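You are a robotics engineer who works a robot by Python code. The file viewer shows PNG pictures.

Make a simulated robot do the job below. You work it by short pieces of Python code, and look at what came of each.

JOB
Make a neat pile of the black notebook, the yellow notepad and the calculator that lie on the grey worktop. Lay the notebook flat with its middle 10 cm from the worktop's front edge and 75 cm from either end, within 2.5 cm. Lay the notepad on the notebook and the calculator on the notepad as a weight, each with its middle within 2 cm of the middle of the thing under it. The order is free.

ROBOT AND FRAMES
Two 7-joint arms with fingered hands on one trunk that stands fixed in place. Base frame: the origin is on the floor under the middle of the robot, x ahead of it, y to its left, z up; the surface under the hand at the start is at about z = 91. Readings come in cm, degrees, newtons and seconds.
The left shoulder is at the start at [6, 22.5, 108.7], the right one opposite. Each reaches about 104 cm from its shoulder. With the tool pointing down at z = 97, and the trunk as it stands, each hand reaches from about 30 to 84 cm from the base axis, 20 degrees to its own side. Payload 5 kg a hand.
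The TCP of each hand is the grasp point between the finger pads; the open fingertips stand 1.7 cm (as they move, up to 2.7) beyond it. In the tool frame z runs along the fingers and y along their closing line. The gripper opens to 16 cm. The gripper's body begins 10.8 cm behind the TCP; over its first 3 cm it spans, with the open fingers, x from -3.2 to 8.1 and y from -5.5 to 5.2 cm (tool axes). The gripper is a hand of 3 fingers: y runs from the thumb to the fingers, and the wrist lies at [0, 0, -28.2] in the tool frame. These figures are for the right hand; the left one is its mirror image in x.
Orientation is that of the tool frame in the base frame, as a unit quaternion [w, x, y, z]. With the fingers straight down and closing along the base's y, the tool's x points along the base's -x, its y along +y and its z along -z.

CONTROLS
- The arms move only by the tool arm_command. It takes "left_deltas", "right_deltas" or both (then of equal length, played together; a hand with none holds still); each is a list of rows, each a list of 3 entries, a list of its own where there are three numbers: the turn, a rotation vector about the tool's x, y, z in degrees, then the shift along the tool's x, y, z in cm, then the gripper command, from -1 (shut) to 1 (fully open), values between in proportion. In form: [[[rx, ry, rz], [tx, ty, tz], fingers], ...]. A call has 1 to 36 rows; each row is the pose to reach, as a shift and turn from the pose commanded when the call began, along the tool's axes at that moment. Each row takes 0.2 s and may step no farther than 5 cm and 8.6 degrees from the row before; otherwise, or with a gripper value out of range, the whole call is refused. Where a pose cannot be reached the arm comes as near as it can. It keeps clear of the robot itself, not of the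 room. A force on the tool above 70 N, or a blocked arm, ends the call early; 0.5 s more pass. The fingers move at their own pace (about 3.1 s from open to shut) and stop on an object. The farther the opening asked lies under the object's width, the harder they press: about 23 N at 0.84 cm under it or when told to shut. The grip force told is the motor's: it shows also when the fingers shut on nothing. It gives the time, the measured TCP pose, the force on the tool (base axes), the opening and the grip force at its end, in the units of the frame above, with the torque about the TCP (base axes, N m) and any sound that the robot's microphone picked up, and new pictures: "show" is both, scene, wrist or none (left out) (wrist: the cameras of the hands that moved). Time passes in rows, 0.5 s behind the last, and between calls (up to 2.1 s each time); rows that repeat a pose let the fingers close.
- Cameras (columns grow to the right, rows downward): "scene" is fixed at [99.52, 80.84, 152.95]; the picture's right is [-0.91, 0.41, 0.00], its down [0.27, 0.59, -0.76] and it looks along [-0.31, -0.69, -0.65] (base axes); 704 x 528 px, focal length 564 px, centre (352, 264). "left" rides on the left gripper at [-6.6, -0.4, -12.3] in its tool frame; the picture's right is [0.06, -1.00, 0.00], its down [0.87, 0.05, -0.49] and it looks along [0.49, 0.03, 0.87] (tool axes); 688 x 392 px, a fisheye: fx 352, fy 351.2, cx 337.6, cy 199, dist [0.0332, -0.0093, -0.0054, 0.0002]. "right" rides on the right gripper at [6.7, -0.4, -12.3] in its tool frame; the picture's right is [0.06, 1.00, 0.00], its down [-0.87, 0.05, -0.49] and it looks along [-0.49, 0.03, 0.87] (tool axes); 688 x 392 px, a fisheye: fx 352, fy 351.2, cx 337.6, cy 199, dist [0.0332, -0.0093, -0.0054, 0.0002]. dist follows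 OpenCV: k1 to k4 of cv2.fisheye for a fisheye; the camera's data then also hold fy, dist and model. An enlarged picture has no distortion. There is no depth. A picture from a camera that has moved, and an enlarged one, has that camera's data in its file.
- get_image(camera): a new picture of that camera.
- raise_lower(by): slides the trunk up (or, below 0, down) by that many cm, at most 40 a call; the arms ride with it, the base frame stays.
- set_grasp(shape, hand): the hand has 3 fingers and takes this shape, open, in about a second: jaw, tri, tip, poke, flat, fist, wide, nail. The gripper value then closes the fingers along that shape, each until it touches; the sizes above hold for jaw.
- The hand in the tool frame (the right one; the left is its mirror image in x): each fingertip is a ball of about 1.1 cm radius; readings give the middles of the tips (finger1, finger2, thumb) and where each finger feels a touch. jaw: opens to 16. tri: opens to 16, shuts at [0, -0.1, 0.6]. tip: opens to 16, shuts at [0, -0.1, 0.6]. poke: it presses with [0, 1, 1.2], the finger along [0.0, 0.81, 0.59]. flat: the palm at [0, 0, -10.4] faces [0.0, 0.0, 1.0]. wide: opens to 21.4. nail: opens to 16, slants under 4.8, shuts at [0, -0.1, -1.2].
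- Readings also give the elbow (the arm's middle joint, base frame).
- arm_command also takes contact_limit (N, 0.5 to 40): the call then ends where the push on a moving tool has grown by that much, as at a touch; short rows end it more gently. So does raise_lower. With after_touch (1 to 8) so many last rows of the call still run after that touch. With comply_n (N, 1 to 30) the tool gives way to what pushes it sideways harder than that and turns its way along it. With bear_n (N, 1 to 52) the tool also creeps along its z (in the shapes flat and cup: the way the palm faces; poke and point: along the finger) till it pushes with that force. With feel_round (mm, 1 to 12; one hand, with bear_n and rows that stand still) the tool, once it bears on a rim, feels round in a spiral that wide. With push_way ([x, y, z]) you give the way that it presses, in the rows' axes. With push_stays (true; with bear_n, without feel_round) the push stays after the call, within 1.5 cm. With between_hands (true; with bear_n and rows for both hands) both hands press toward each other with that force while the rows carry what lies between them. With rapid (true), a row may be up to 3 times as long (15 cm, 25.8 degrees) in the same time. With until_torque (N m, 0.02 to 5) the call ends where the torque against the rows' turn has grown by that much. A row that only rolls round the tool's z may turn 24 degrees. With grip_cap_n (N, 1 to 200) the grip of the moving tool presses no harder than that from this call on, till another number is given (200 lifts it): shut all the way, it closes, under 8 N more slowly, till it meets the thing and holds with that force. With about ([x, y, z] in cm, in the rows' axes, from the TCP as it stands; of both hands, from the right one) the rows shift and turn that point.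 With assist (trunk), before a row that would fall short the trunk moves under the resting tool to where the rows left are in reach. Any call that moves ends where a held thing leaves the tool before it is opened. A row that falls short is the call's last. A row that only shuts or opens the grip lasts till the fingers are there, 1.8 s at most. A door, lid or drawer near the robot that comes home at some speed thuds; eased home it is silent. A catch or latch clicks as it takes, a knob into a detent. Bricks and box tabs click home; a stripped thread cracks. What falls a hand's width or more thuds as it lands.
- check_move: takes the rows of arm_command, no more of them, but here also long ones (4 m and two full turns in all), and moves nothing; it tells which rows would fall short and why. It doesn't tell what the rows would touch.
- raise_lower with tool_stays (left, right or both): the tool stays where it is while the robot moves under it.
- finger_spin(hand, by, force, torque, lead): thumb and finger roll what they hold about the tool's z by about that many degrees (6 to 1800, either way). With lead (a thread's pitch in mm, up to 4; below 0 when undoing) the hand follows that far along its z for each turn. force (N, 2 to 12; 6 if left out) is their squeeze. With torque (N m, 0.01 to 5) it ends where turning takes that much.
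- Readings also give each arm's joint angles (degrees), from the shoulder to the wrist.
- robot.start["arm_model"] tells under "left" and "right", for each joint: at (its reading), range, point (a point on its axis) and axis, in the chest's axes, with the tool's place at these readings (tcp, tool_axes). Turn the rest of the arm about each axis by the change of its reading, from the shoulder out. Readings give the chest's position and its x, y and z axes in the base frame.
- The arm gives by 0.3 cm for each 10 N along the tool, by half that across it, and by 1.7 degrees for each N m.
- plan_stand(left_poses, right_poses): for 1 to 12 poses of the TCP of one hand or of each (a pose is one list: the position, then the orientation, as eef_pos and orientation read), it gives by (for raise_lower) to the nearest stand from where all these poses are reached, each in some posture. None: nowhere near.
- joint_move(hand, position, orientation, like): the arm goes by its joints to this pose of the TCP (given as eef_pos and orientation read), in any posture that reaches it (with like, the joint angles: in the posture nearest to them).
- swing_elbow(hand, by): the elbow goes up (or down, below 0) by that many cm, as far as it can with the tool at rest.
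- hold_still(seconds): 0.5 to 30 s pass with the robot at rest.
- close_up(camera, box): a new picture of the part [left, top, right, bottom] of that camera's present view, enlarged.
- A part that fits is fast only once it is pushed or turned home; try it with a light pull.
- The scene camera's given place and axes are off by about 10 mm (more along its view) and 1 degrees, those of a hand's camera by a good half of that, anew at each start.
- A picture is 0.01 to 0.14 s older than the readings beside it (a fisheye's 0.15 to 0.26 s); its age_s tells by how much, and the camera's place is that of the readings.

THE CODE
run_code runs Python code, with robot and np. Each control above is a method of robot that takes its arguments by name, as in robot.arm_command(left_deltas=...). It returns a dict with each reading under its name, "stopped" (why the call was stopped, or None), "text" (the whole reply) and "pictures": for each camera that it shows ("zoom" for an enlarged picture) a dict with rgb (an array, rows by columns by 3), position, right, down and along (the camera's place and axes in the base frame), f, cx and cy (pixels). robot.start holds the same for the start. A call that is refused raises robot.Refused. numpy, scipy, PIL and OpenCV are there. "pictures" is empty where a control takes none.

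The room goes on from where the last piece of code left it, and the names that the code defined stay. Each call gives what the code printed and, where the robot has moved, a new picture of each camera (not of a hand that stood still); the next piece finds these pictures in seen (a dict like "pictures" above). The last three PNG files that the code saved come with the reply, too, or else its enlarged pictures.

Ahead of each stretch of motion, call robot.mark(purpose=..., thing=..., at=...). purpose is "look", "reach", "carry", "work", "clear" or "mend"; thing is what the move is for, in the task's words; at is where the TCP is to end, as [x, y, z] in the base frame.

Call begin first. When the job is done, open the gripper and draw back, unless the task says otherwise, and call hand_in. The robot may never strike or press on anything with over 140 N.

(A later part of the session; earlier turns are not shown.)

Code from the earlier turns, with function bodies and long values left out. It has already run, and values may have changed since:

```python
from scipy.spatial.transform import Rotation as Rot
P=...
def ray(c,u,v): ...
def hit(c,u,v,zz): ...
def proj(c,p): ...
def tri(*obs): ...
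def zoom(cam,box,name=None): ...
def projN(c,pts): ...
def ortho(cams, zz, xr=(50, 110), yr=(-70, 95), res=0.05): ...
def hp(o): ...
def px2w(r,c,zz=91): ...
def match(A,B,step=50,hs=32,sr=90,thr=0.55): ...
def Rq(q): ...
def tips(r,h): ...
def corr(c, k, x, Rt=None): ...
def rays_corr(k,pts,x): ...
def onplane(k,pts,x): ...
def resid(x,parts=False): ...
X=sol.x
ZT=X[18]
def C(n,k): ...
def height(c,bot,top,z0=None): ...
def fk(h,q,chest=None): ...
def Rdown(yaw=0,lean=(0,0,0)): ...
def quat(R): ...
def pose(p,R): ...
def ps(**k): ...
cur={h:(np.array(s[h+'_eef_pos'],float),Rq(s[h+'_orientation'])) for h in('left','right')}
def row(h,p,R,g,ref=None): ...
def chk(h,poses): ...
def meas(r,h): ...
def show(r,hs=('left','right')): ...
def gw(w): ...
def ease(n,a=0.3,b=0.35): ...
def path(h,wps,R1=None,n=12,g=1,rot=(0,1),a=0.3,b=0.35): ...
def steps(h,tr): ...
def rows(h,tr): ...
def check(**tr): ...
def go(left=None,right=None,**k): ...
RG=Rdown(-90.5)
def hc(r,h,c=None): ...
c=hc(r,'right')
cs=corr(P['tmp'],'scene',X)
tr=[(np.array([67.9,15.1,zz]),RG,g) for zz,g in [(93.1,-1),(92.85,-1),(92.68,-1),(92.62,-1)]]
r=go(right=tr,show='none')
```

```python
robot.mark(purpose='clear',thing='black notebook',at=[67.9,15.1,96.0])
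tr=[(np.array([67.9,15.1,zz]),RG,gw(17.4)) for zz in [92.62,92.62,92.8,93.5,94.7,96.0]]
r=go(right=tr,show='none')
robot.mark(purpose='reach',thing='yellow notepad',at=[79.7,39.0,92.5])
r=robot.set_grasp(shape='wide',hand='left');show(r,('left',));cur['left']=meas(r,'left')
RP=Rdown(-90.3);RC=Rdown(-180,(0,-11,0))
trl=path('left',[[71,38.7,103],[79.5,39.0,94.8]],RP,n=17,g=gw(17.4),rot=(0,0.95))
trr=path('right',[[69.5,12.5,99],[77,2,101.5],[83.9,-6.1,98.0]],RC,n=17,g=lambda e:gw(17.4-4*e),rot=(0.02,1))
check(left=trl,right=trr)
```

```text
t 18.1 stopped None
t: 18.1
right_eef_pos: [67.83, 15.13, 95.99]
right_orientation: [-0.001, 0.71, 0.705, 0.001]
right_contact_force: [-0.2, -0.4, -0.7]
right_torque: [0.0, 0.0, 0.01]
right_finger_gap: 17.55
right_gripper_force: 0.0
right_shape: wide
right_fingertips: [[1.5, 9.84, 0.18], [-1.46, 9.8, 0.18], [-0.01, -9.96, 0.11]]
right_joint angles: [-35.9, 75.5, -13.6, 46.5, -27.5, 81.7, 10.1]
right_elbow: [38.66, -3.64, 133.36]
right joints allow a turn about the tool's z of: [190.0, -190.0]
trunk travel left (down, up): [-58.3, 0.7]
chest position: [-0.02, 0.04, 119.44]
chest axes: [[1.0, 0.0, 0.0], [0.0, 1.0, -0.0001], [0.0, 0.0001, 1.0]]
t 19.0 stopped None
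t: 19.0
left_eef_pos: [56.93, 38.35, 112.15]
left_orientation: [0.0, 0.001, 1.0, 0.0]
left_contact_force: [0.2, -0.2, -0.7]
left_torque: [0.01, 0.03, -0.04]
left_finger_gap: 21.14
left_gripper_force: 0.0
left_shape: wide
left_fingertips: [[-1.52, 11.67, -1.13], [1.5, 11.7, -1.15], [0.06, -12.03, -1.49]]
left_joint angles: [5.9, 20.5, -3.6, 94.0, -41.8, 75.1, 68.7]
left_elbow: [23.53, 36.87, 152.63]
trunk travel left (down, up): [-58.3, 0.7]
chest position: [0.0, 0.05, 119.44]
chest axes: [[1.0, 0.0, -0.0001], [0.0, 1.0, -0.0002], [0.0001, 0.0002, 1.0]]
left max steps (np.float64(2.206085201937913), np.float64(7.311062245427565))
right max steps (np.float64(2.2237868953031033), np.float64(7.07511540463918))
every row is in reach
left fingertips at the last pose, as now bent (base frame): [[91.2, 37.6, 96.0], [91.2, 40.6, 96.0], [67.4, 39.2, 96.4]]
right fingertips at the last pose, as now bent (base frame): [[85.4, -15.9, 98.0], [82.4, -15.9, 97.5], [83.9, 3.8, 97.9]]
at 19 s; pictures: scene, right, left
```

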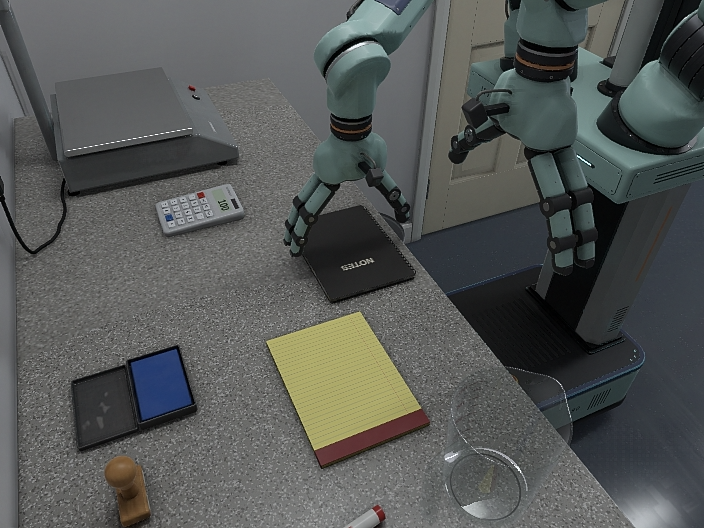

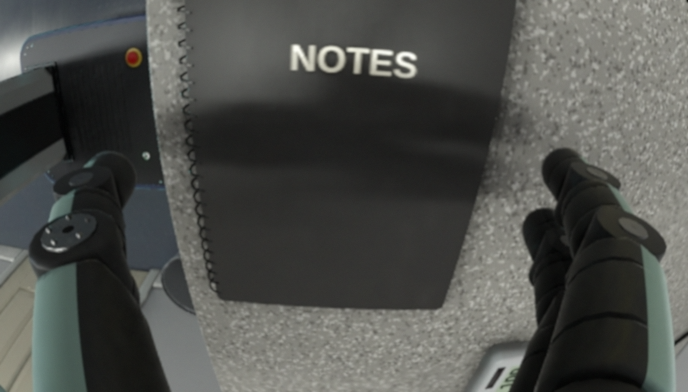

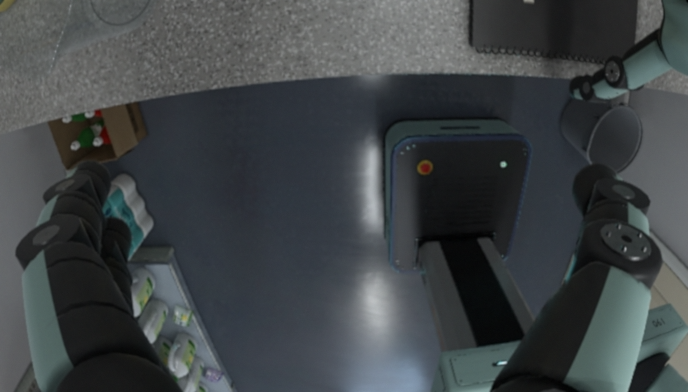

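```python
r=go(left=trl,right=trr,show='both');print(tips(r,'left'),tips(r,'right'))
r_pre=r
zoom('scene',[230,280,470,460],'tmp')
zoom('scene',[270,185,440,312],'znb2')
```

```text
t 22.9 stopped None
t: 22.9
left_eef_pos: [79.3, 39.13, 94.85]
left_orientation: [0.001, 0.709, 0.705, -0.001]
left_contact_force: [0.3, -0.3, -0.9]
left_torque: [0.02, -0.01, -0.02]
left_finger_gap: 17.14
left_gripper_force: 0.1
left_shape: wide
left_fingertips: [[-1.47, 9.8, 0.16], [1.59, 9.88, 0.31], [-0.03, -9.88, 0.12]]
left_joint angles: [12.2, 70.7, 5.1, 26.4, -53.8, 95.9, -36.2]
left_elbow: [44.7, 33.09, 125.79]
right_eef_pos: [83.95, -6.15, 97.96]
right_orientation: [0.001, 0.995, 0.001, 0.095]
right_contact_force: [-0.5, 0.1, -0.4]
right_torque: [0.03, 0.02, -0.03]
right_finger_gap: 13.33
right_gripper_force: 0.1
right_shape: wide
right_fingertips: [[1.51, 7.7, 0.68], [-1.53, 7.65, 0.72], [0.03, -7.7, 0.51]]
right_joint angles: [-21.5, 77.0, -31.8, 32.2, -12.9, 79.5, 77.1]
right_elbow: [44.02, -12.54, 129.16]
left joints allow a turn about the tool's z of: [130.0, -210.0]
right joints allow a turn about the tool's z of: [100.0, -260.0]
trunk travel left (down, up): [-58.3, 0.7]
chest position: [0.0, 0.05, 119.44]
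chest axes: [[1.0, 0.0, -0.0002], [0.0, 1.0, -0.0001], [0.0002, 0.0001, 1.0]]
[[89.09 37.6  94.69]
 [89.19 40.66 94.54]
 [69.42 39.16 94.73]] [[ 85.58 -13.85  97.59]
 [ 82.6  -13.8   96.98]
 [ 84.06   1.55  97.45]]
at 23 s; pictures: scene, right, left, 136_zoom.png, 137_zoom.png
```

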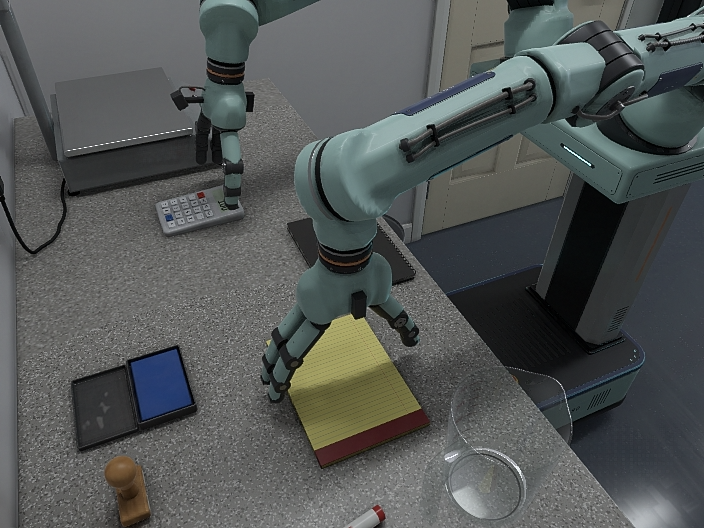

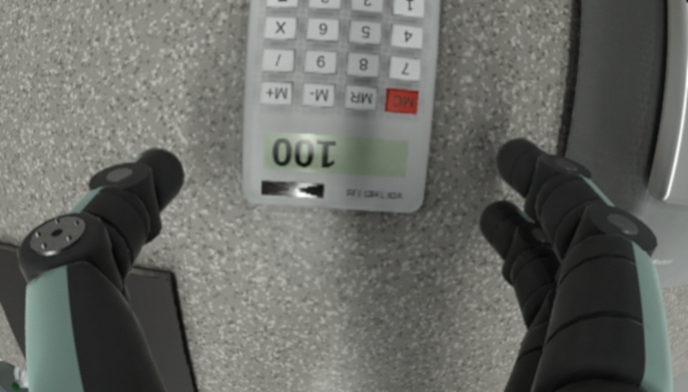

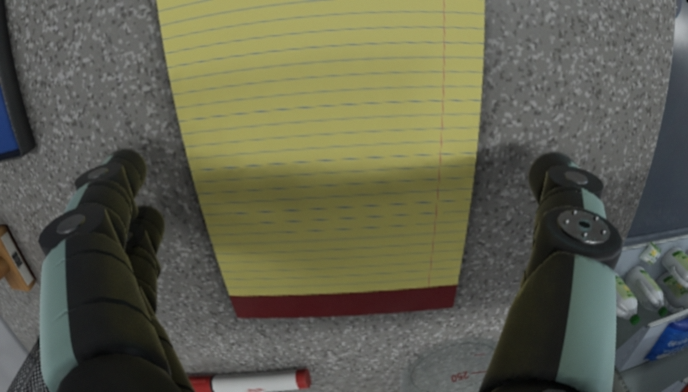

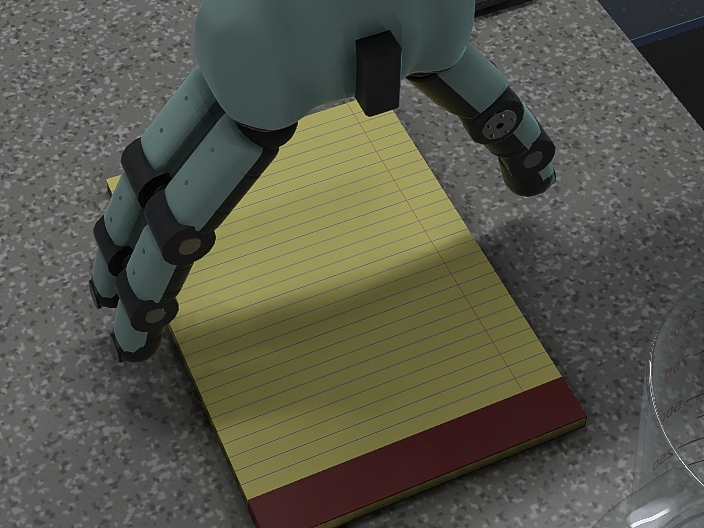

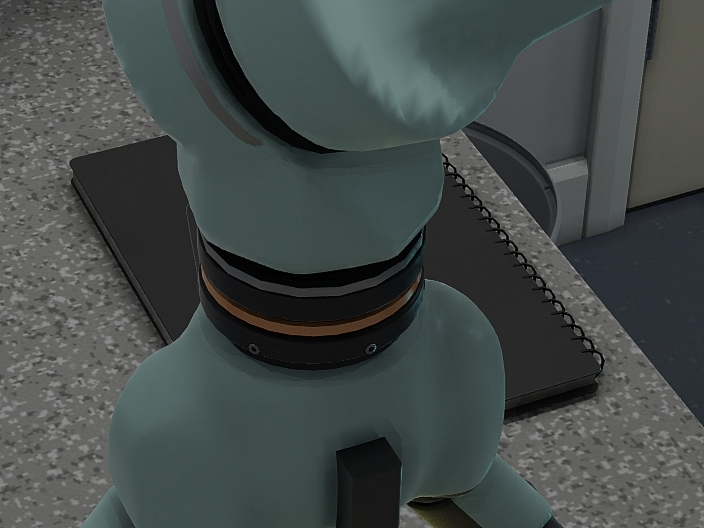

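```python
c=hc(r,'left')
for u in [(157,2),(186,150),(229,294),(238,318),(454,306),(475,180),(485,5)]: print('pad',u,hit(c,*u,ZT+0.8))
print('edge',[hit(c,*u,ZT) for u in [(676,5),(660,130),(632,230)]])
cs=corr(P['znb2'],'scene',X)
print('nb',[hit(cs,*u,ZT+1.07) for u in [(68,159),(601,374)]])
c=hc(r,'right')
for u in [(249,2),(245,100),(243,190),(439,2),(433,100),(424,200),(330,211)]: print('cal',u,hit(c,*u,ZT+1.3))
print('nb from right',hit(c,173,272,ZT+1.07),hit(c,2,243,ZT+1.07))
print([proj(corr(P['tmp'],'scene',X),p) for p in tips(r,'left')])
```

```text
pad (157, 2) [86.96 30.22 91.86]
pad (186, 150) [86.99 37.64 91.86]
pad (229, 294) [87.06 47.57 91.86]
pad (238, 318) [87.05 49.91 91.86]
pad (454, 306) [72.39 49.83 91.86]
pad (475, 180) [72.33 40.41 91.86]
pad (485, 5) [72.36 31.68 91.86]
edge [array([58.24, 29.51, 91.06]), array([58.22, 37.83, 91.06]), array([57.93, 45.72, 91.06])]
nb [array([75.25,  4.24, 92.13]), array([60.83, 25.58, 92.13])]
cal (249, 2) [92.23 -1.08 92.36]
cal (245, 100) [86.97 -1.09 92.36]
cal (243, 190) [81.95 -0.97 92.36]
cal (439, 2) [ 92.92 -10.98  92.36]
cal (433, 100) [ 87.56 -11.06  92.36]
cal (424, 200) [ 81.93 -11.23  92.36]
cal (330, 211) [80.98 -5.93 92.36]
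nb from right [75.97  4.2  92.13] [76.14 21.8  92.13]
[array([120.03, 286.32]), array([141.09, 342.72]), array([530.8 , 172.78])]
at 23 s; pictures: none, as the robot has not moved
```

```python
zs=[94.4,93.9,93.4,93.0,92.8,92.65,92.5,92.35,92.2,92.05,91.9]
tr=[(np.array([min(79.9,79.65+0.1*i),39.1,zz]),RP,gw(16.5)) for i,zz in enumerate(zs)]
if check(left=tr):
    r=go(left=tr,contact_limit=3,show='both');print(tips(r,'left'))
    zoom('scene',[240,310,440,430],'tmp')
```

```text
left max steps (np.float64(0.5099019513592802), np.float64(0.0))
every row is in reach
left fingertips at the last pose, as now bent (base frame): [[89.6, 37.7, 91.8], [89.6, 40.7, 91.8], [69.9, 39.3, 91.9]]
t 25.5 stopped stopped in row 10 (left hand): the force on the tool changed by as much as was asked; the commanded pose now lies on the row's line, as far along as the tool got
t: 25.5
left_eef_pos: [79.82, 39.2, 92.47]
left_orientation: [0.001, 0.709, 0.705, -0.001]
left_contact_force: [0.7, 0.4, 1.9]
left_torque: [0.01, 0.05, -0.02]
left_finger_gap: 16.31
left_gripper_force: 0.0
left_shape: wide
left_fingertips: [[-1.45, 9.37, 0.53], [1.43, 9.36, 0.47], [-0.02, -9.53, 0.43]]
left_touch: [-, -, [0.03, -9.5, 1.53]]
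left_joint angles: [12.4, 76.0, 4.4, 18.9, -54.0, 98.1, -38.8]
left_elbow: [44.97, 32.27, 122.04]
left joints allow a turn about the tool's z of: [130.0, -220.0]
trunk travel left (down, up): [-58.3, 0.7]
chest position: [-0.01, 0.03, 119.44]
chest axes: [[1.0, 0.0, 0.0], [0.0, 1.0, 0.0], [0.0, 0.0, 1.0]]
stopped in row 10 (left hand): the force on the tool changed by as much as was asked; the commanded pose now lies on the row's line, as far along as the tool got
[[89.18 37.7  91.94]
 [89.19 40.58 92.  ]
 [70.29 39.23 92.04]]
at 26 s; pictures: scene, left, 141_zoom.png
```

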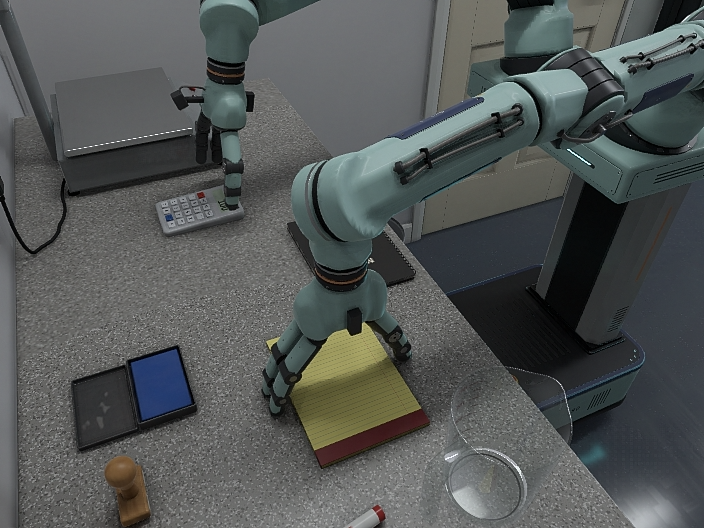

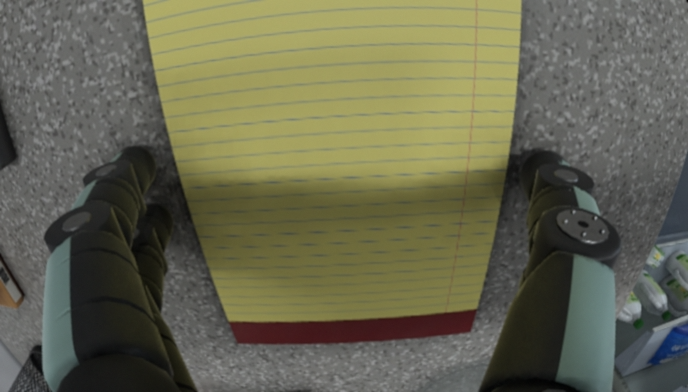

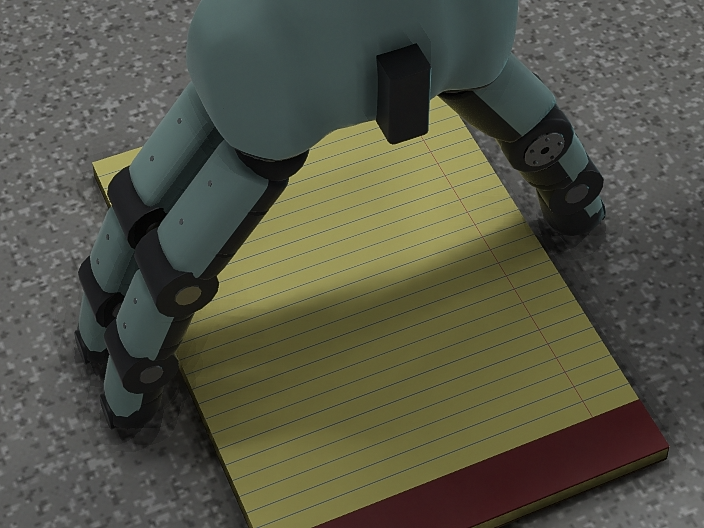

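```python
cur['left']=(np.array([79.9,39.1,92.43]),RP)
tr=[(np.array([79.9,39.1,zz]),RP,g) for zz,g in [(92.53,gw(15.6)),(92.64,gw(14.8)),(92.66,-1),(92.66,-1)]]
r=go(left=tr,grip_cap_n=14,show='both');print(tips(r,'left'))
zoom('scene',[240,310,440,430],'tmp')
```

```text
t 27.0 stopped None
t: 27.0
left_eef_pos: [79.76, 39.18, 92.77]
left_orientation: [0.002, 0.709, 0.705, -0.001]
left_contact_force: [-0.4, -0.6, 2.7]
left_torque: [-0.01, 0.04, -0.01]
left_finger_gap: 15.15
left_gripper_force: 13.8
left_shape: wide
left_fingertips: [[-1.52, 8.35, 0.9], [1.46, 8.24, 0.85], [0.0, -8.21, 0.7]]
left_touch: [[-1.52, 7.71, 1.2], [1.47, 7.61, 1.11], [0.02, -7.45, 1.11]]
left_joint angles: [12.4, 75.6, 4.4, 19.1, -54.0, 98.3, -38.9]
left_elbow: [45.1, 32.56, 122.59]
left joints allow a turn about the tool's z of: [130.0, -220.0]
trunk travel left (down, up): [-58.3, 0.7]
chest position: [-0.01, 0.04, 119.44]
chest axes: [[1.0, 0.0, -0.0001], [0.0, 1.0, -0.0001], [0.0001, 0.0001, 1.0]]
[[88.1  37.61 91.89]
 [88.01 40.59 91.93]
 [71.55 39.22 92.06]]
at 27 s; pictures: scene, left, 144_zoom.png
```

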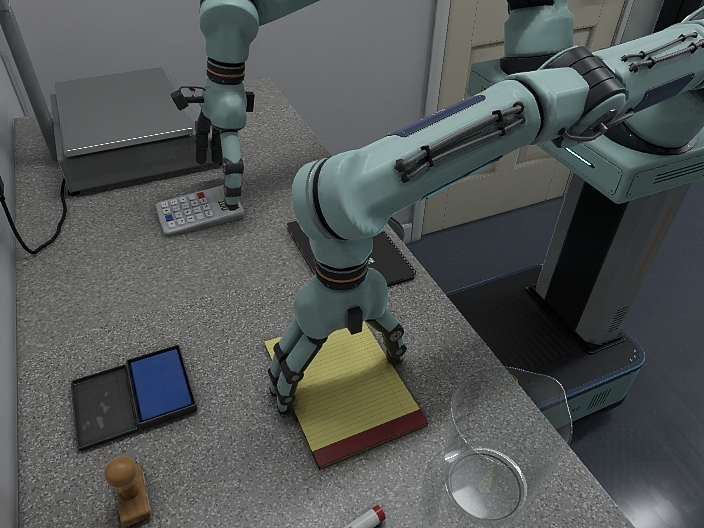

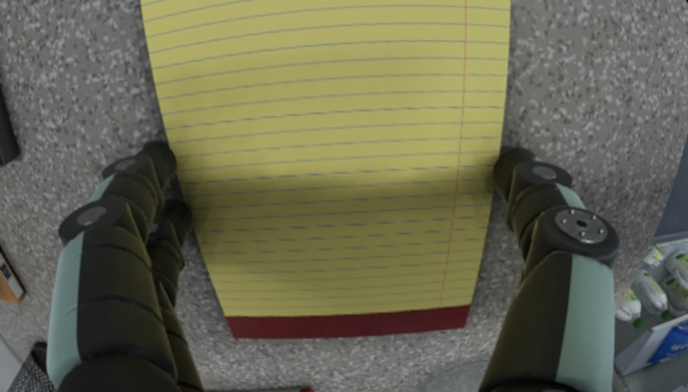

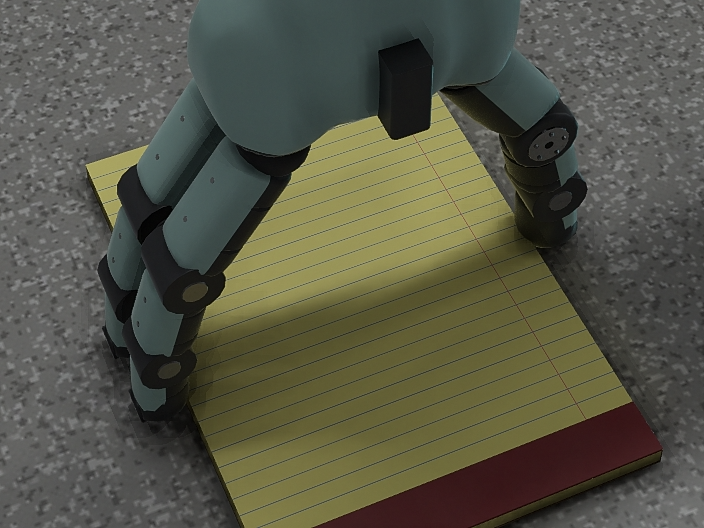

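```python
robot.mark(purpose='carry',thing='yellow notepad',at=[68.0,14.5,93.8])
tr=path('left',[[79.8,39.1,93.6],[79.0,38.2,95.2]],RP,n=6,g=-1,a=0.6,b=0.2)
r=go(left=tr,show='both');print(tips(r,'left'))
r_lift=r
zoom('scene',[240,290,460,470],'tmp')
```

```text
t 28.6 stopped None
t: 28.6
left_eef_pos: [78.83, 38.4, 95.26]
left_orientation: [0.001, 0.709, 0.705, -0.001]
left_contact_force: [0.8, 0.0, -2.6]
left_torque: [0.0, 0.01, 0.04]
left_finger_gap: 14.72
left_gripper_force: 13.6
left_shape: wide
left_fingertips: [[-1.48, 8.29, 0.7], [1.54, 8.26, 0.64], [0.03, -8.2, 0.56]]
left_touch: [[-1.53, 7.52, 0.85], [1.54, 7.44, 0.95], [-0.05, -7.35, 0.95]]
left_joint angles: [11.9, 68.0, 5.2, 32.1, -52.7, 92.6, -33.0]
left_elbow: [44.01, 33.55, 127.72]
left joints allow a turn about the tool's z of: [140.0, -210.0]
trunk travel left (down, up): [-58.3, 0.7]
chest position: [0.01, 0.05, 119.44]
chest axes: [[1.0, 0.0, -0.0003], [0.0, 1.0, -0.0002], [0.0003, 0.0002, 1.0]]
[[87.11 36.87 94.56]
 [87.1  39.89 94.62]
 [70.63 38.47 94.7 ]]
at 29 s; pictures: scene, left, 147_zoom.png
```

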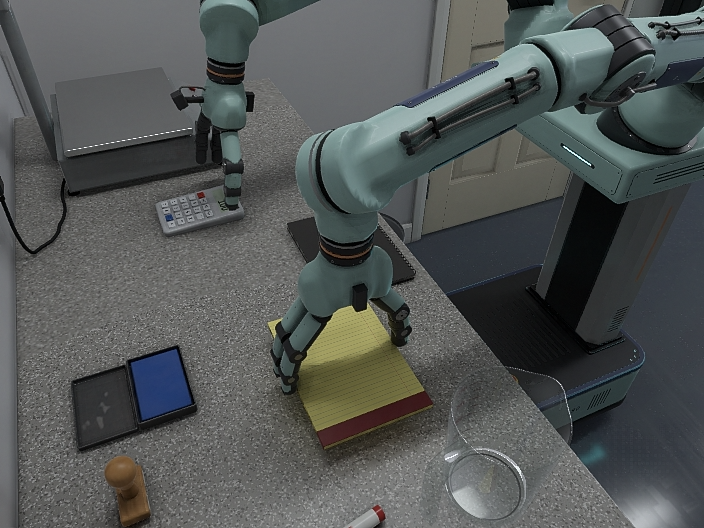

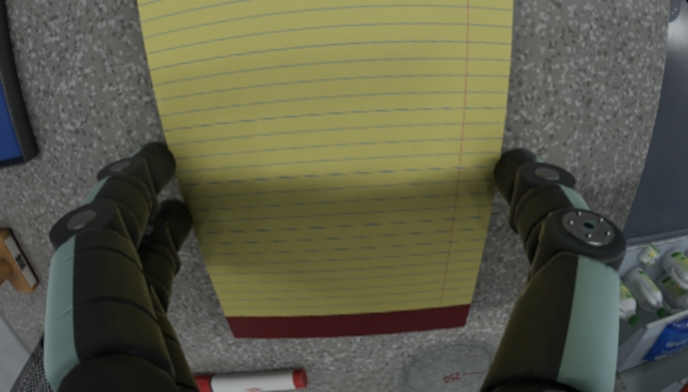

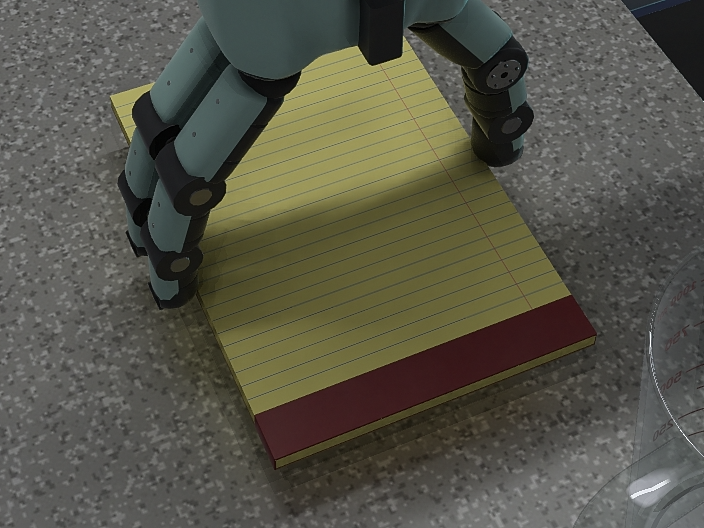

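```python
cs=corr(P['tmp'],'scene',X)
pc=[hit(cs,*u,ZT+0.8+2.55) for u in [(110,96),(596,334),(276,461)]];print(pc)
padc=(pc[0]+pc[1])/2;print('pad centre',padc,'yaw',np.degrees(np.arctan2(-(pc[2]-pc[0])[0],(pc[2]-pc[0])[1])))
NBC=np.array([68.04,14.91])
tgt=r['left_eef_pos'][:2]+NBC-padc[:2];print(tgt)
RP2=Rdown(-90.8)
tr=path('left',[[74,28,96.0],[tgt[0]+0.35,tgt[1]+0.7,95.3],[tgt[0]+0.1,tgt[1],94.6]],RP2,n=14,g=-1,a=0.3,b=0.4)
if check(left=tr):
    r=go(left=tr,show='both');print(tips(r,'left'))
    zoom('scene',[270,185,440,312],'tmp')
```

```text
[array([86.44, 28.06, 94.41]), array([71.92, 49.37, 94.41]), array([86.59, 49.35, 94.41])]
pad centre [79.18 38.71 94.41] yaw -0.40065586136222403
[67.69 14.6 ]
left max steps (np.float64(2.538437508352124), np.float64(0.047897574539026704))
every row is in reach
left fingertips at the last pose, as now bent (base frame): [[76.0, 13.1, 93.9], [76.1, 16.1, 93.9], [59.6, 14.8, 94.0]]
t 31.7 stopped None
t: 31.7
left_eef_pos: [67.72, 14.7, 94.81]
left_orientation: [0.001, 0.71, 0.704, 0.001]
left_contact_force: [-0.1, 1.3, -1.7]
left_torque: [0.0, 0.05, 0.0]
left_finger_gap: 14.62
left_gripper_force: 14.0
left_shape: wide
left_fingertips: [[-1.48, 8.29, 0.7], [1.54, 8.26, 0.64], [0.03, -8.2, 0.56]]
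left_touch: [[-1.43, 7.54, 0.73], [1.44, 7.55, 0.98], [0.06, -7.32, 0.97]]
left_joint angles: [-3.0, 51.9, 7.9, 81.6, -50.0, 63.8, 11.2]
left_elbow: [39.87, 27.7, 140.62]
left joints allow a turn about the tool's z of: [190.0, -260.0]
trunk travel left (down, up): [-58.3, 0.7]
chest position: [0.01, 0.03, 119.4]
chest axes: [[1.0, 0.0, -0.0003], [0.0, 1.0, 0.0], [0.0003, 0.0, 1.0]]
[[76.   13.15 94.13]
 [75.99 16.17 94.19]
 [59.52 14.8  94.23]]
at 32 s; pictures: scene, left, 151_zoom.png
```

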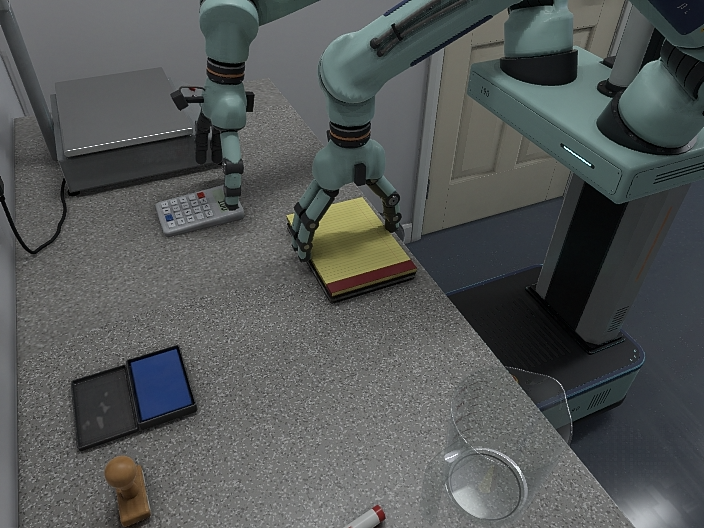

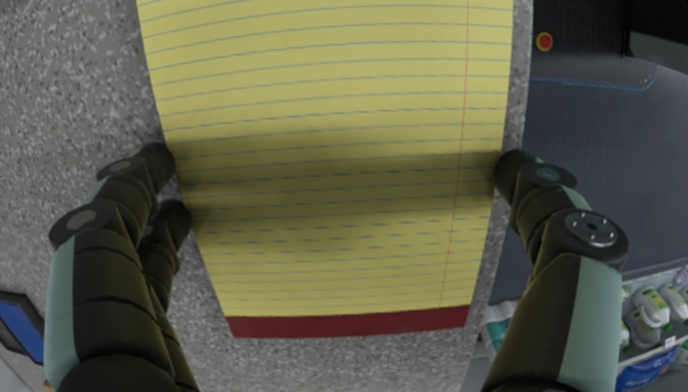

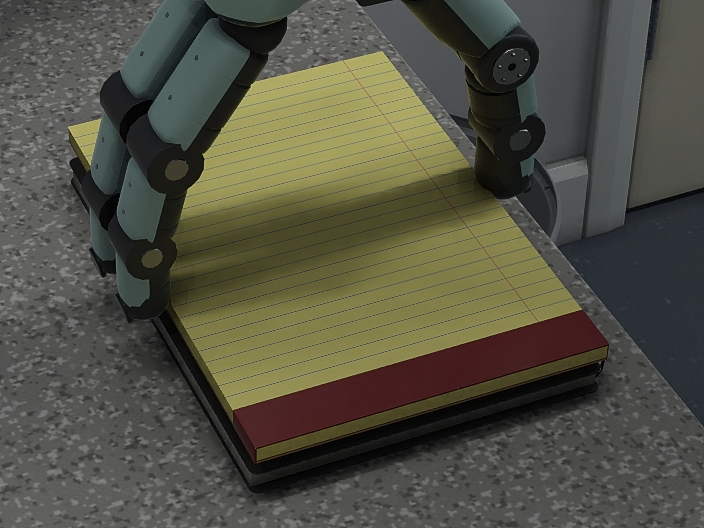

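```python
cs=corr(P['tmp'],'scene',X)
pc=np.array([hit(cs,*u,ZT+0.8+2.1) for u in [(67,127),(385,51),(608,345),(258,448)]]);print(pc,pc.mean(0))
p0=cur['left'][0].copy();d=NBC-pc.mean(0)[:2];print(d)
d=np.clip(d,-0.4,0.4)
tr=[(np.array([p0[0]+d[0]*min(1,(i+1)/2),p0[1]+d[1]*min(1,(i+1)/2),zz]),RP2,-1) for i,zz in enumerate([94.35,94.1,93.95,93.8,93.68,93.56,93.44,93.32])]
r=go(left=tr,contact_limit=3,show='both');print(tips(r,'left'))
zoom('scene',[270,185,440,312],'tmp')
```

```text
[[75.24  4.41 93.96]
 [60.27  4.63 93.96]
 [60.9  25.92 93.96]
 [75.48 25.75 93.96]] [67.97 15.18 93.96]
[ 0.07 -0.27]
t 33.5 stopped stopped in row 7 (left hand): the force on the tool changed by as much as was asked; the commanded pose now lies on the row's line, as far along as the tool got
t: 33.5
left_eef_pos: [67.79, 14.43, 93.85]
left_orientation: [0.001, 0.71, 0.704, 0.0]
left_contact_force: [-1.1, 0.3, -1.2]
left_torque: [0.01, 0.07, 0.02]
left_finger_gap: 14.6
left_gripper_force: 14.2
left_shape: wide
left_fingertips: [[-1.47, 8.41, 0.72], [1.45, 8.41, 0.68], [0.04, -8.05, 0.57]]
left_touch: [[-1.43, 7.6, 0.82], [1.47, 7.47, 0.77], [-0.02, -7.32, 0.84]]
left_joint angles: [-3.1, 52.7, 7.8, 81.4, -49.9, 63.2, 11.6]
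left_elbow: [40.09, 27.26, 140.17]
left joints allow a turn about the tool's z of: [190.0, -260.0]
trunk travel left (down, up): [-58.2, 0.8]
chest position: [0.0, 0.03, 119.4]
chest axes: [[1.0, 0.0, -0.0001], [0.0, 1.0, 0.0], [0.0001, 0.0, 1.0]]
stopped in row 7 (left hand): the force on the tool changed by as much as was asked; the commanded pose now lies on the row's line, as far along as the tool got
[[76.19 12.89 93.14]
 [76.21 15.81 93.18]
 [59.74 14.54 93.27]]
at 34 s; pictures: scene, left, 154_zoom.png
```

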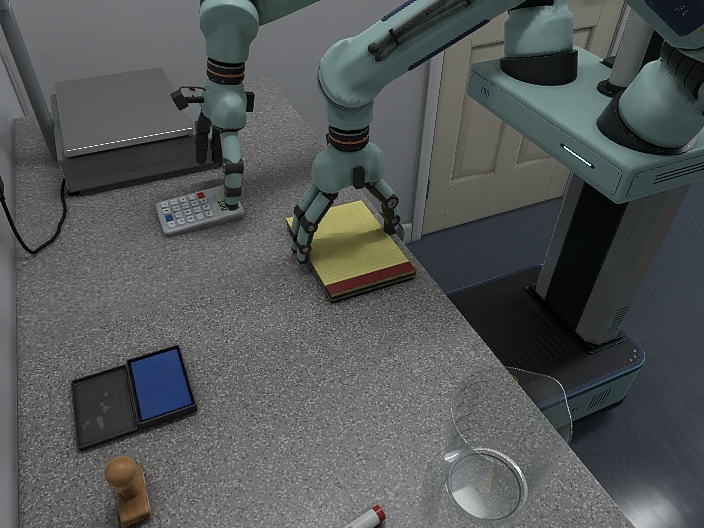

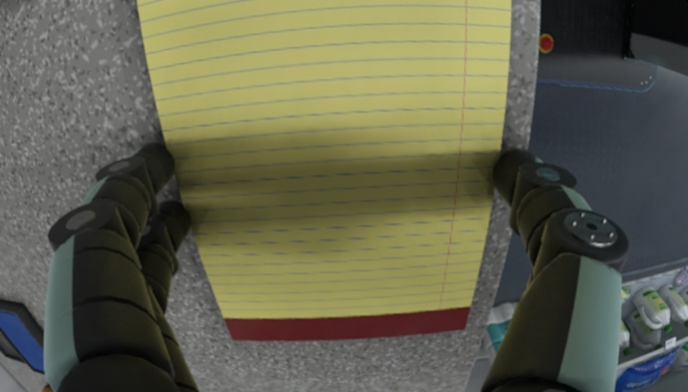

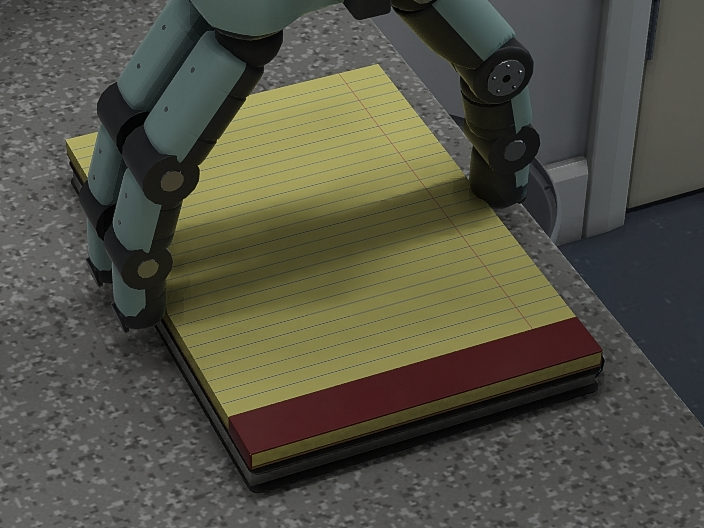

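```python
robot.mark(purpose='clear',thing='yellow notepad',at=[56,38,108])
p0=np.array([67.86,14.35,93.72]);cur['left']=(p0,RP2)
hold=[(p0,RP2,gw(17.4))]*2
trl=hold+path('left',[[67.8,14.5,96.5],[65.5,19.5,102.5],[56,38,108]],RP2,n=14,g=gw(17.4),a=0.45,b=0.3)
if check(left=trl):
    r=go(left=trl,show='none')
robot.mark(purpose='reach',thing='calculator',at=[84.8,-6.06,93.0])
trr=path('right',[[84.7,-6.06,94.0]],RC,n=6,g=gw(12.0))
if check(right=trr):
    r=go(right=trr,show='both');print(tips(r,'right'))
zoom('scene',[270,185,440,312],'zpile')
zoom('scene',[140,150,270,248],'tmp')
```

```text
left max steps (np.float64(3.2318118920102585), np.float64(6.2666956902695205e-15))
every row is in reach
left fingertips at the last pose, as now bent (base frame): [[64.3, 36.5, 107.5], [64.3, 39.4, 107.5], [47.8, 38.1, 107.6]]
t 38.7 stopped None
t: 38.7
left_eef_pos: [55.85, 38.04, 108.24]
left_orientation: [0.002, 0.711, 0.703, 0.001]
left_contact_force: [-0.4, -0.1, 1.0]
left_torque: [0.01, 0.0, 0.04]
left_finger_gap: 17.4
left_gripper_force: 0.0
left_shape: wide
left_fingertips: [[-1.56, 9.72, 0.19], [1.46, 9.73, 0.3], [-0.04, -9.92, 0.07]]
left_joint angles: [13.8, 21.3, 5.0, 99.5, -44.3, 68.5, -15.4]
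left_elbow: [23.66, 38.69, 151.96]
left joints allow a turn about the tool's z of: [160.0, -320.0]
trunk travel left (down, up): [-58.2, 0.8]
chest position: [0.0, 0.04, 119.4]
chest axes: [[1.0, 0.0, -0.0002], [0.0, 1.0, -0.0001], [0.0002, 0.0001, 1.0]]
right max steps (np.float64(0.8901209334129676), np.float64(2.935856905035165e-15))
every row is in reach
right fingertips at the last pose, as now bent (base frame): [[86.4, -13.7, 93.7], [83.4, -13.8, 93.0], [84.8, 1.9, 93.5]]
t 40.2 stopped None
t: 40.2
right_eef_pos: [84.7, -5.95, 93.99]
right_orientation: [0.0, 0.996, 0.002, 0.095]
right_contact_force: [-0.4, -0.7, -0.6]
right_torque: [0.0, -0.04, 0.02]
right_finger_gap: 11.93
right_gripper_force: 0.1
right_shape: wide
right_fingertips: [[1.52, 7.04, 0.57], [-1.5, 7.04, 0.58], [0.0, -7.19, 0.47]]
right_joint angles: [-19.1, 81.9, -31.5, 27.0, -12.6, 79.1, 77.7]
right_elbow: [44.85, -12.49, 125.53]
right joints allow a turn about the tool's z of: [100.0, -260.0]
trunk travel left (down, up): [-58.2, 0.8]
chest position: [0.0, 0.05, 119.41]
chest axes: [[1.0, 0.0, -0.0001], [0.0, 1.0, -0.0001], [0.0001, 0.0001, 1.0]]
[[ 86.33 -12.98  93.72]
 [ 83.36 -13.    93.14]
 [ 84.76   1.24  93.53]]
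at 40 s; pictures: scene, right, left, 160_zoom.png, 161_zoom.png
```

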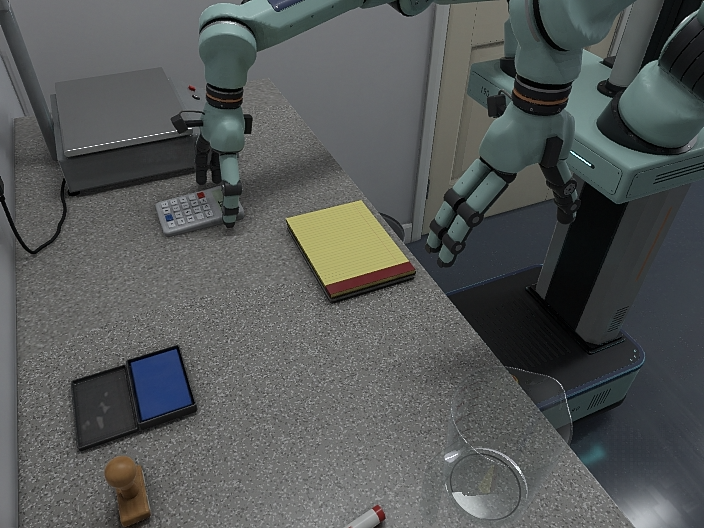

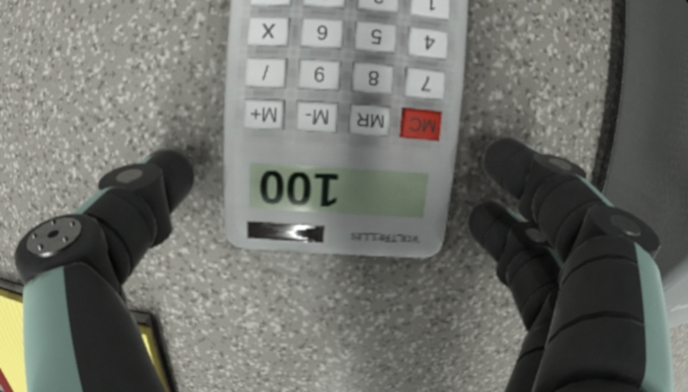

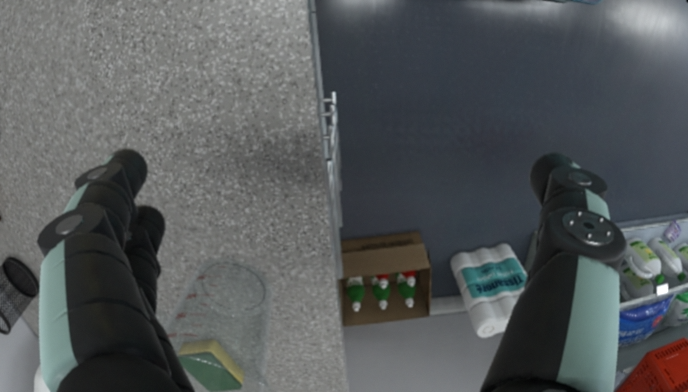

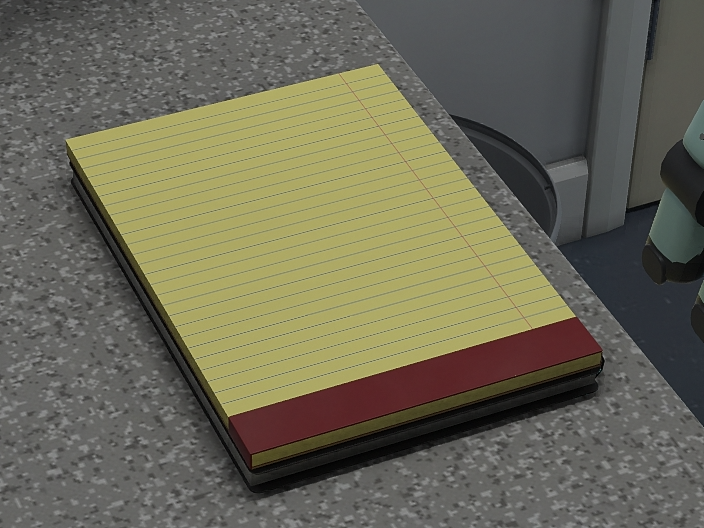

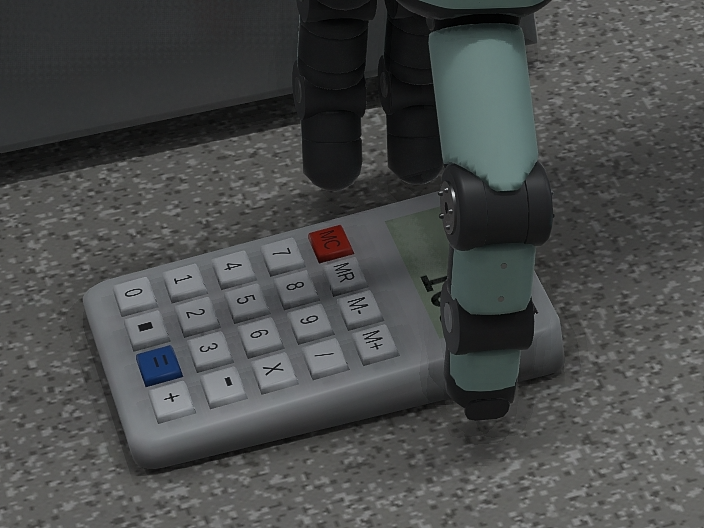

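```python
c=hc(r,'right')
E=[hit(c,*u,ZT+1.3) for u in [(231,2),(224,170),(226,235),(468,2),(455,170),(445,240),(335,257)]];print(np.array(E))
cs=corr(P['zpile'],'scene',X)
pc=np.array([hit(cs,*u,zz) for u,zz in [((65,139),92.95),((380,64),93.1),((603,351),93.1),((252,453),92.95)]]);print(pc,pc.mean(0))
PADC=pc.mean(0)
tr=[(np.array([84.85,-6.14,zz]),RC,g) for zz,g in [(93.6,gw(11.9)),(93.2,gw(11.9)),(92.92,gw(11.6)),(92.87,gw(11.2)),(92.87,-1),(92.87,-1)]]
if check(right=tr):
    r=go(right=tr,grip_cap_n=16,show='both');print(tips(r,'right'))
    zoom('scene',[140,150,270,248],'tmp')
```

```text
[[ 92.17  -1.11  92.36]
 [ 84.9   -0.95  92.36]
 [ 81.75  -0.91  92.36]
 [ 92.94 -10.99  92.36]
 [ 85.51 -11.17  92.36]
 [ 82.09 -11.27  92.36]
 [ 80.97  -6.1   92.36]]
[[75.21  3.89 92.95]
 [60.37  4.36 93.1 ]
 [60.71 25.35 93.1 ]
 [75.38 24.95 92.95]] [67.92 14.64 93.02]
right max steps (np.float64(0.43462627624201694), np.float64(8.177055304941975e-31))
every row is in reach
right fingertips at the last pose, as now bent (base frame): [[86.5, -13.0, 92.6], [83.6, -13.2, 92.0], [85.0, 1.1, 92.4]]
t 42.3 stopped None
t: 42.3
right_eef_pos: [84.87, -6.28, 93.17]
right_orientation: [0.005, 0.996, 0.004, 0.095]
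right_contact_force: [-0.4, -2.3, 4.4]
right_mean force: [0.62, -2.29, 4.85]
right_torque: [-0.34, 0.13, 0.04]
right_finger_gap: 9.63
right_gripper_force: 16.3
right_shape: wide
right_fingertips: [[1.51, 5.88, 0.74], [-1.53, 6.0, 0.59], [0.02, -5.79, 0.52]]
right_touch: [[1.5, 5.12, 0.62], [-1.86, 5.68, 1.15], [-0.01, -4.9, 0.56]]
right_joint angles: [-18.4, 83.4, -31.8, 25.0, -13.0, 79.7, 77.6]
right_elbow: [45.04, -12.63, 124.35]
right joints allow a turn about the tool's z of: [100.0, -260.0]
trunk travel left (down, up): [-58.2, 0.8]
chest position: [-0.04, 0.03, 119.41]
chest axes: [[1.0, -0.0002, 0.0002], [0.0002, 1.0, 0.0], [-0.0002, 0.0, 1.0]]
[[ 86.53 -12.15  92.79]
 [ 83.52 -12.3   92.37]
 [ 84.95  -0.5   92.6 ]]
at 42 s; pictures: scene, right, 165_zoom.png
```

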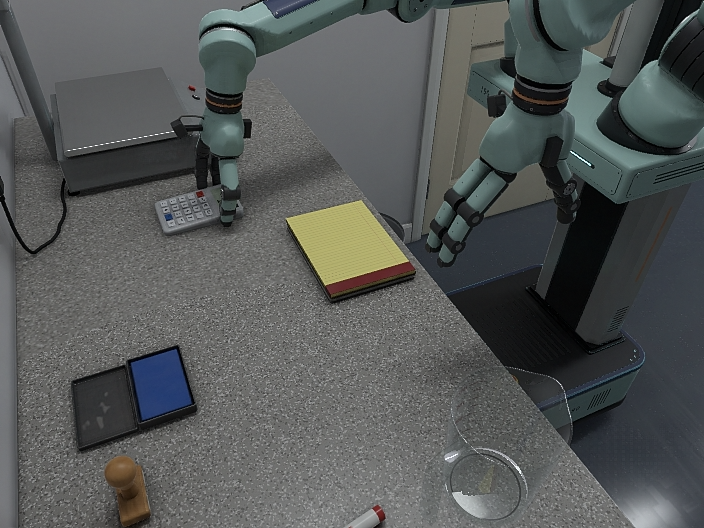

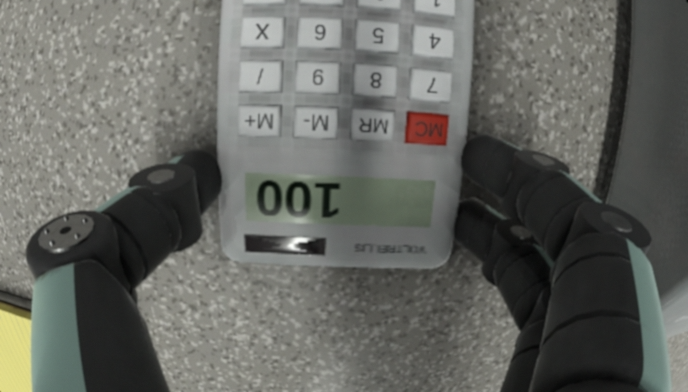

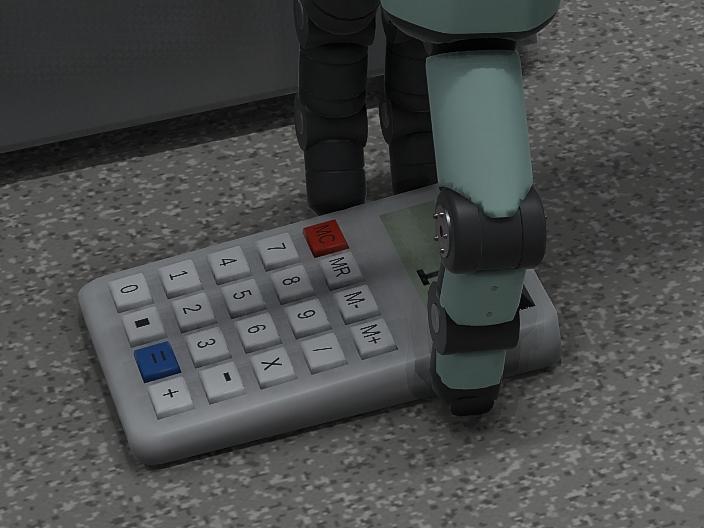

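```python
robot.mark(purpose='carry',thing='calculator',at=[68.0,11.3,95.2])
tr=path('right',[[84.7,-6.1,94.2],[83.6,-5.2,96.8]],RC,n=6,g=-1,a=0.6,b=0.2)
r=go(right=tr,show='both');print(tips(r,'right'))
r_cl=r
zoom('scene',[140,140,280,245],'zcl')
```

```text
t 43.9 stopped None
t: 43.9
right_eef_pos: [83.55, -5.19, 96.72]
right_orientation: [-0.001, 0.995, 0.002, 0.095]
right_contact_force: [0.8, 0.3, -2.8]
right_torque: [0.01, 0.04, -0.02]
right_finger_gap: 9.51
right_gripper_force: 16.2
right_shape: wide
right_fingertips: [[1.59, 5.82, 0.69], [-1.53, 5.89, 0.47], [0.02, -5.87, 0.49]]
right_touch: [[1.48, 5.06, 0.74], [-1.52, 4.98, 0.61], [0.0, -4.95, 0.55]]
right_joint angles: [-22.1, 77.6, -31.5, 33.5, -12.4, 77.5, 78.5]
right_elbow: [43.95, -11.87, 129.02]
right joints allow a turn about the tool's z of: [100.0, -260.0]
trunk travel left (down, up): [-58.2, 0.8]
chest position: [0.0, 0.05, 119.4]
chest axes: [[1.0, 0.0, -0.0002], [0.0, 1.0, -0.0002], [0.0002, 0.0002, 1.0]]
[[ 85.27 -11.    96.33]
 [ 82.16 -11.08  95.96]
 [ 83.64   0.68  96.25]]
at 44 s; pictures: scene, right, 168_zoom.png
```

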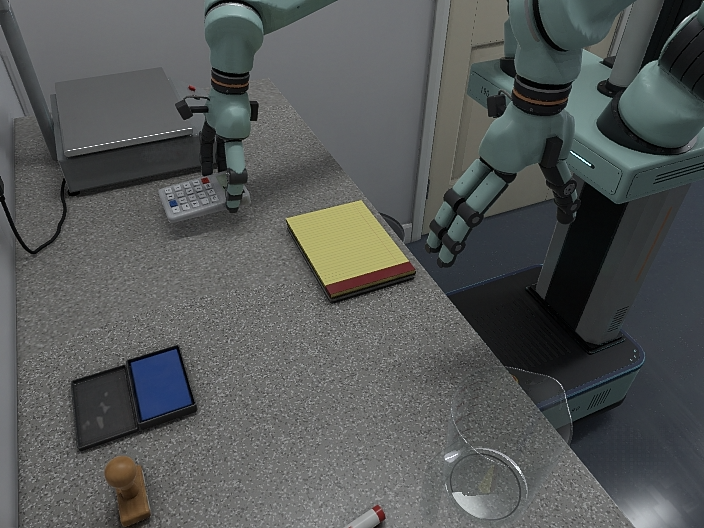

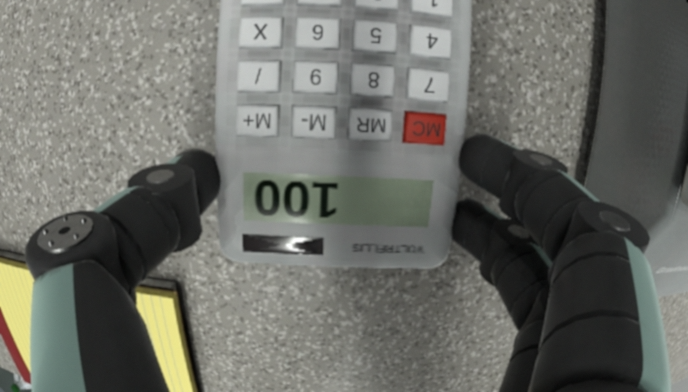

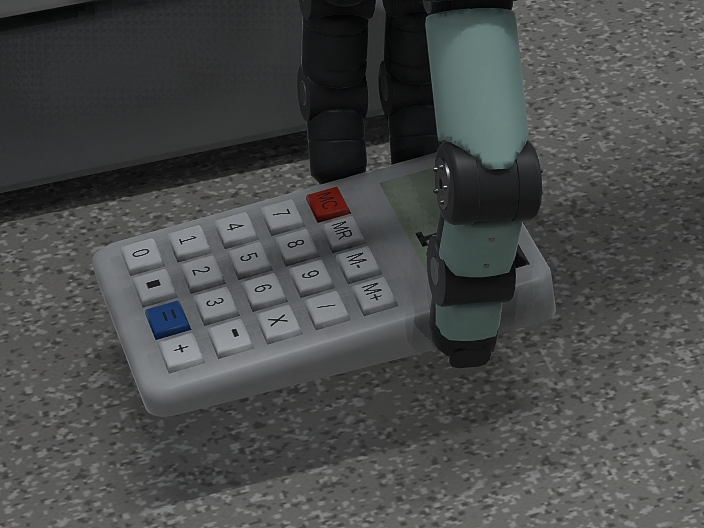

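```python
cs=corr(P['zcl'],'scene',X);c=hc(r,'right')
K={n:tri((cs,*a),(c,*b)) for n,a,b in [('MC',(327,204),(424,127)),('M+',(376,298),(257,121)),('X',(279,325),(260,32)),('4',(236,230),(431,40))]}
for k,v in K.items():print(k,v)
mid=(K['MC'][0]+K['M+'][0])/2;ax=(K['X'][0]+K['4'][0])/2-mid;print('axis',ax/np.linalg.norm(ax),np.degrees(np.arctan2(ax[1],ax[0])))
yawc=np.degrees(np.arctan2(ax[1],ax[0]))
cen=mid[:2]+1.1*ax[:2]/np.linalg.norm(ax[:2]);off=cen-np.array(r['right_eef_pos'][:2]);print('centre',cen,'off',off)
turn=89.2-np.clip(yawc,-2,2)
Rz=Rot.from_euler('z',turn,degrees=True).as_matrix()
RC2=Rz@RC;tgt=np.array([67.98,14.8])-Rz[:2,:2]@off;print(turn,tgt)
trr=path('right',[[76.5,3.5,98.3],[tgt[0]+0.5,tgt[1]-0.5,97.2],[tgt[0],tgt[1],96.2]],RC2,n=18,g=-1,rot=(0,0.96),a=0.3,b=0.35)
check(right=trr)
```

```text
MC (array([86.29, -8.37, 96.4 ]), [0.06, 0.06])
M+ (array([86.13, -1.93, 96.32]), [0.05, 0.05])
X (array([89.57, -1.89, 96.18]), [0.06, 0.06])
4 (array([89.68, -8.38, 96.18]), [0.09, 0.09])
axis [ 1.    0.01 -0.05] 0.3274428537215364
centre [87.31 -5.15] off [3.76 0.04]
88.87255714627847 [67.95 11.04]
right max steps (np.float64(1.7022760012792117), np.float64(6.733500317752605))
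every row is in reach
right fingertips at the last pose, as now bent (base frame): [[73.7, 12.6, 95.8], [73.8, 9.6, 95.3], [62.0, 11.2, 95.7]]
at 44 s; pictures: scene
```

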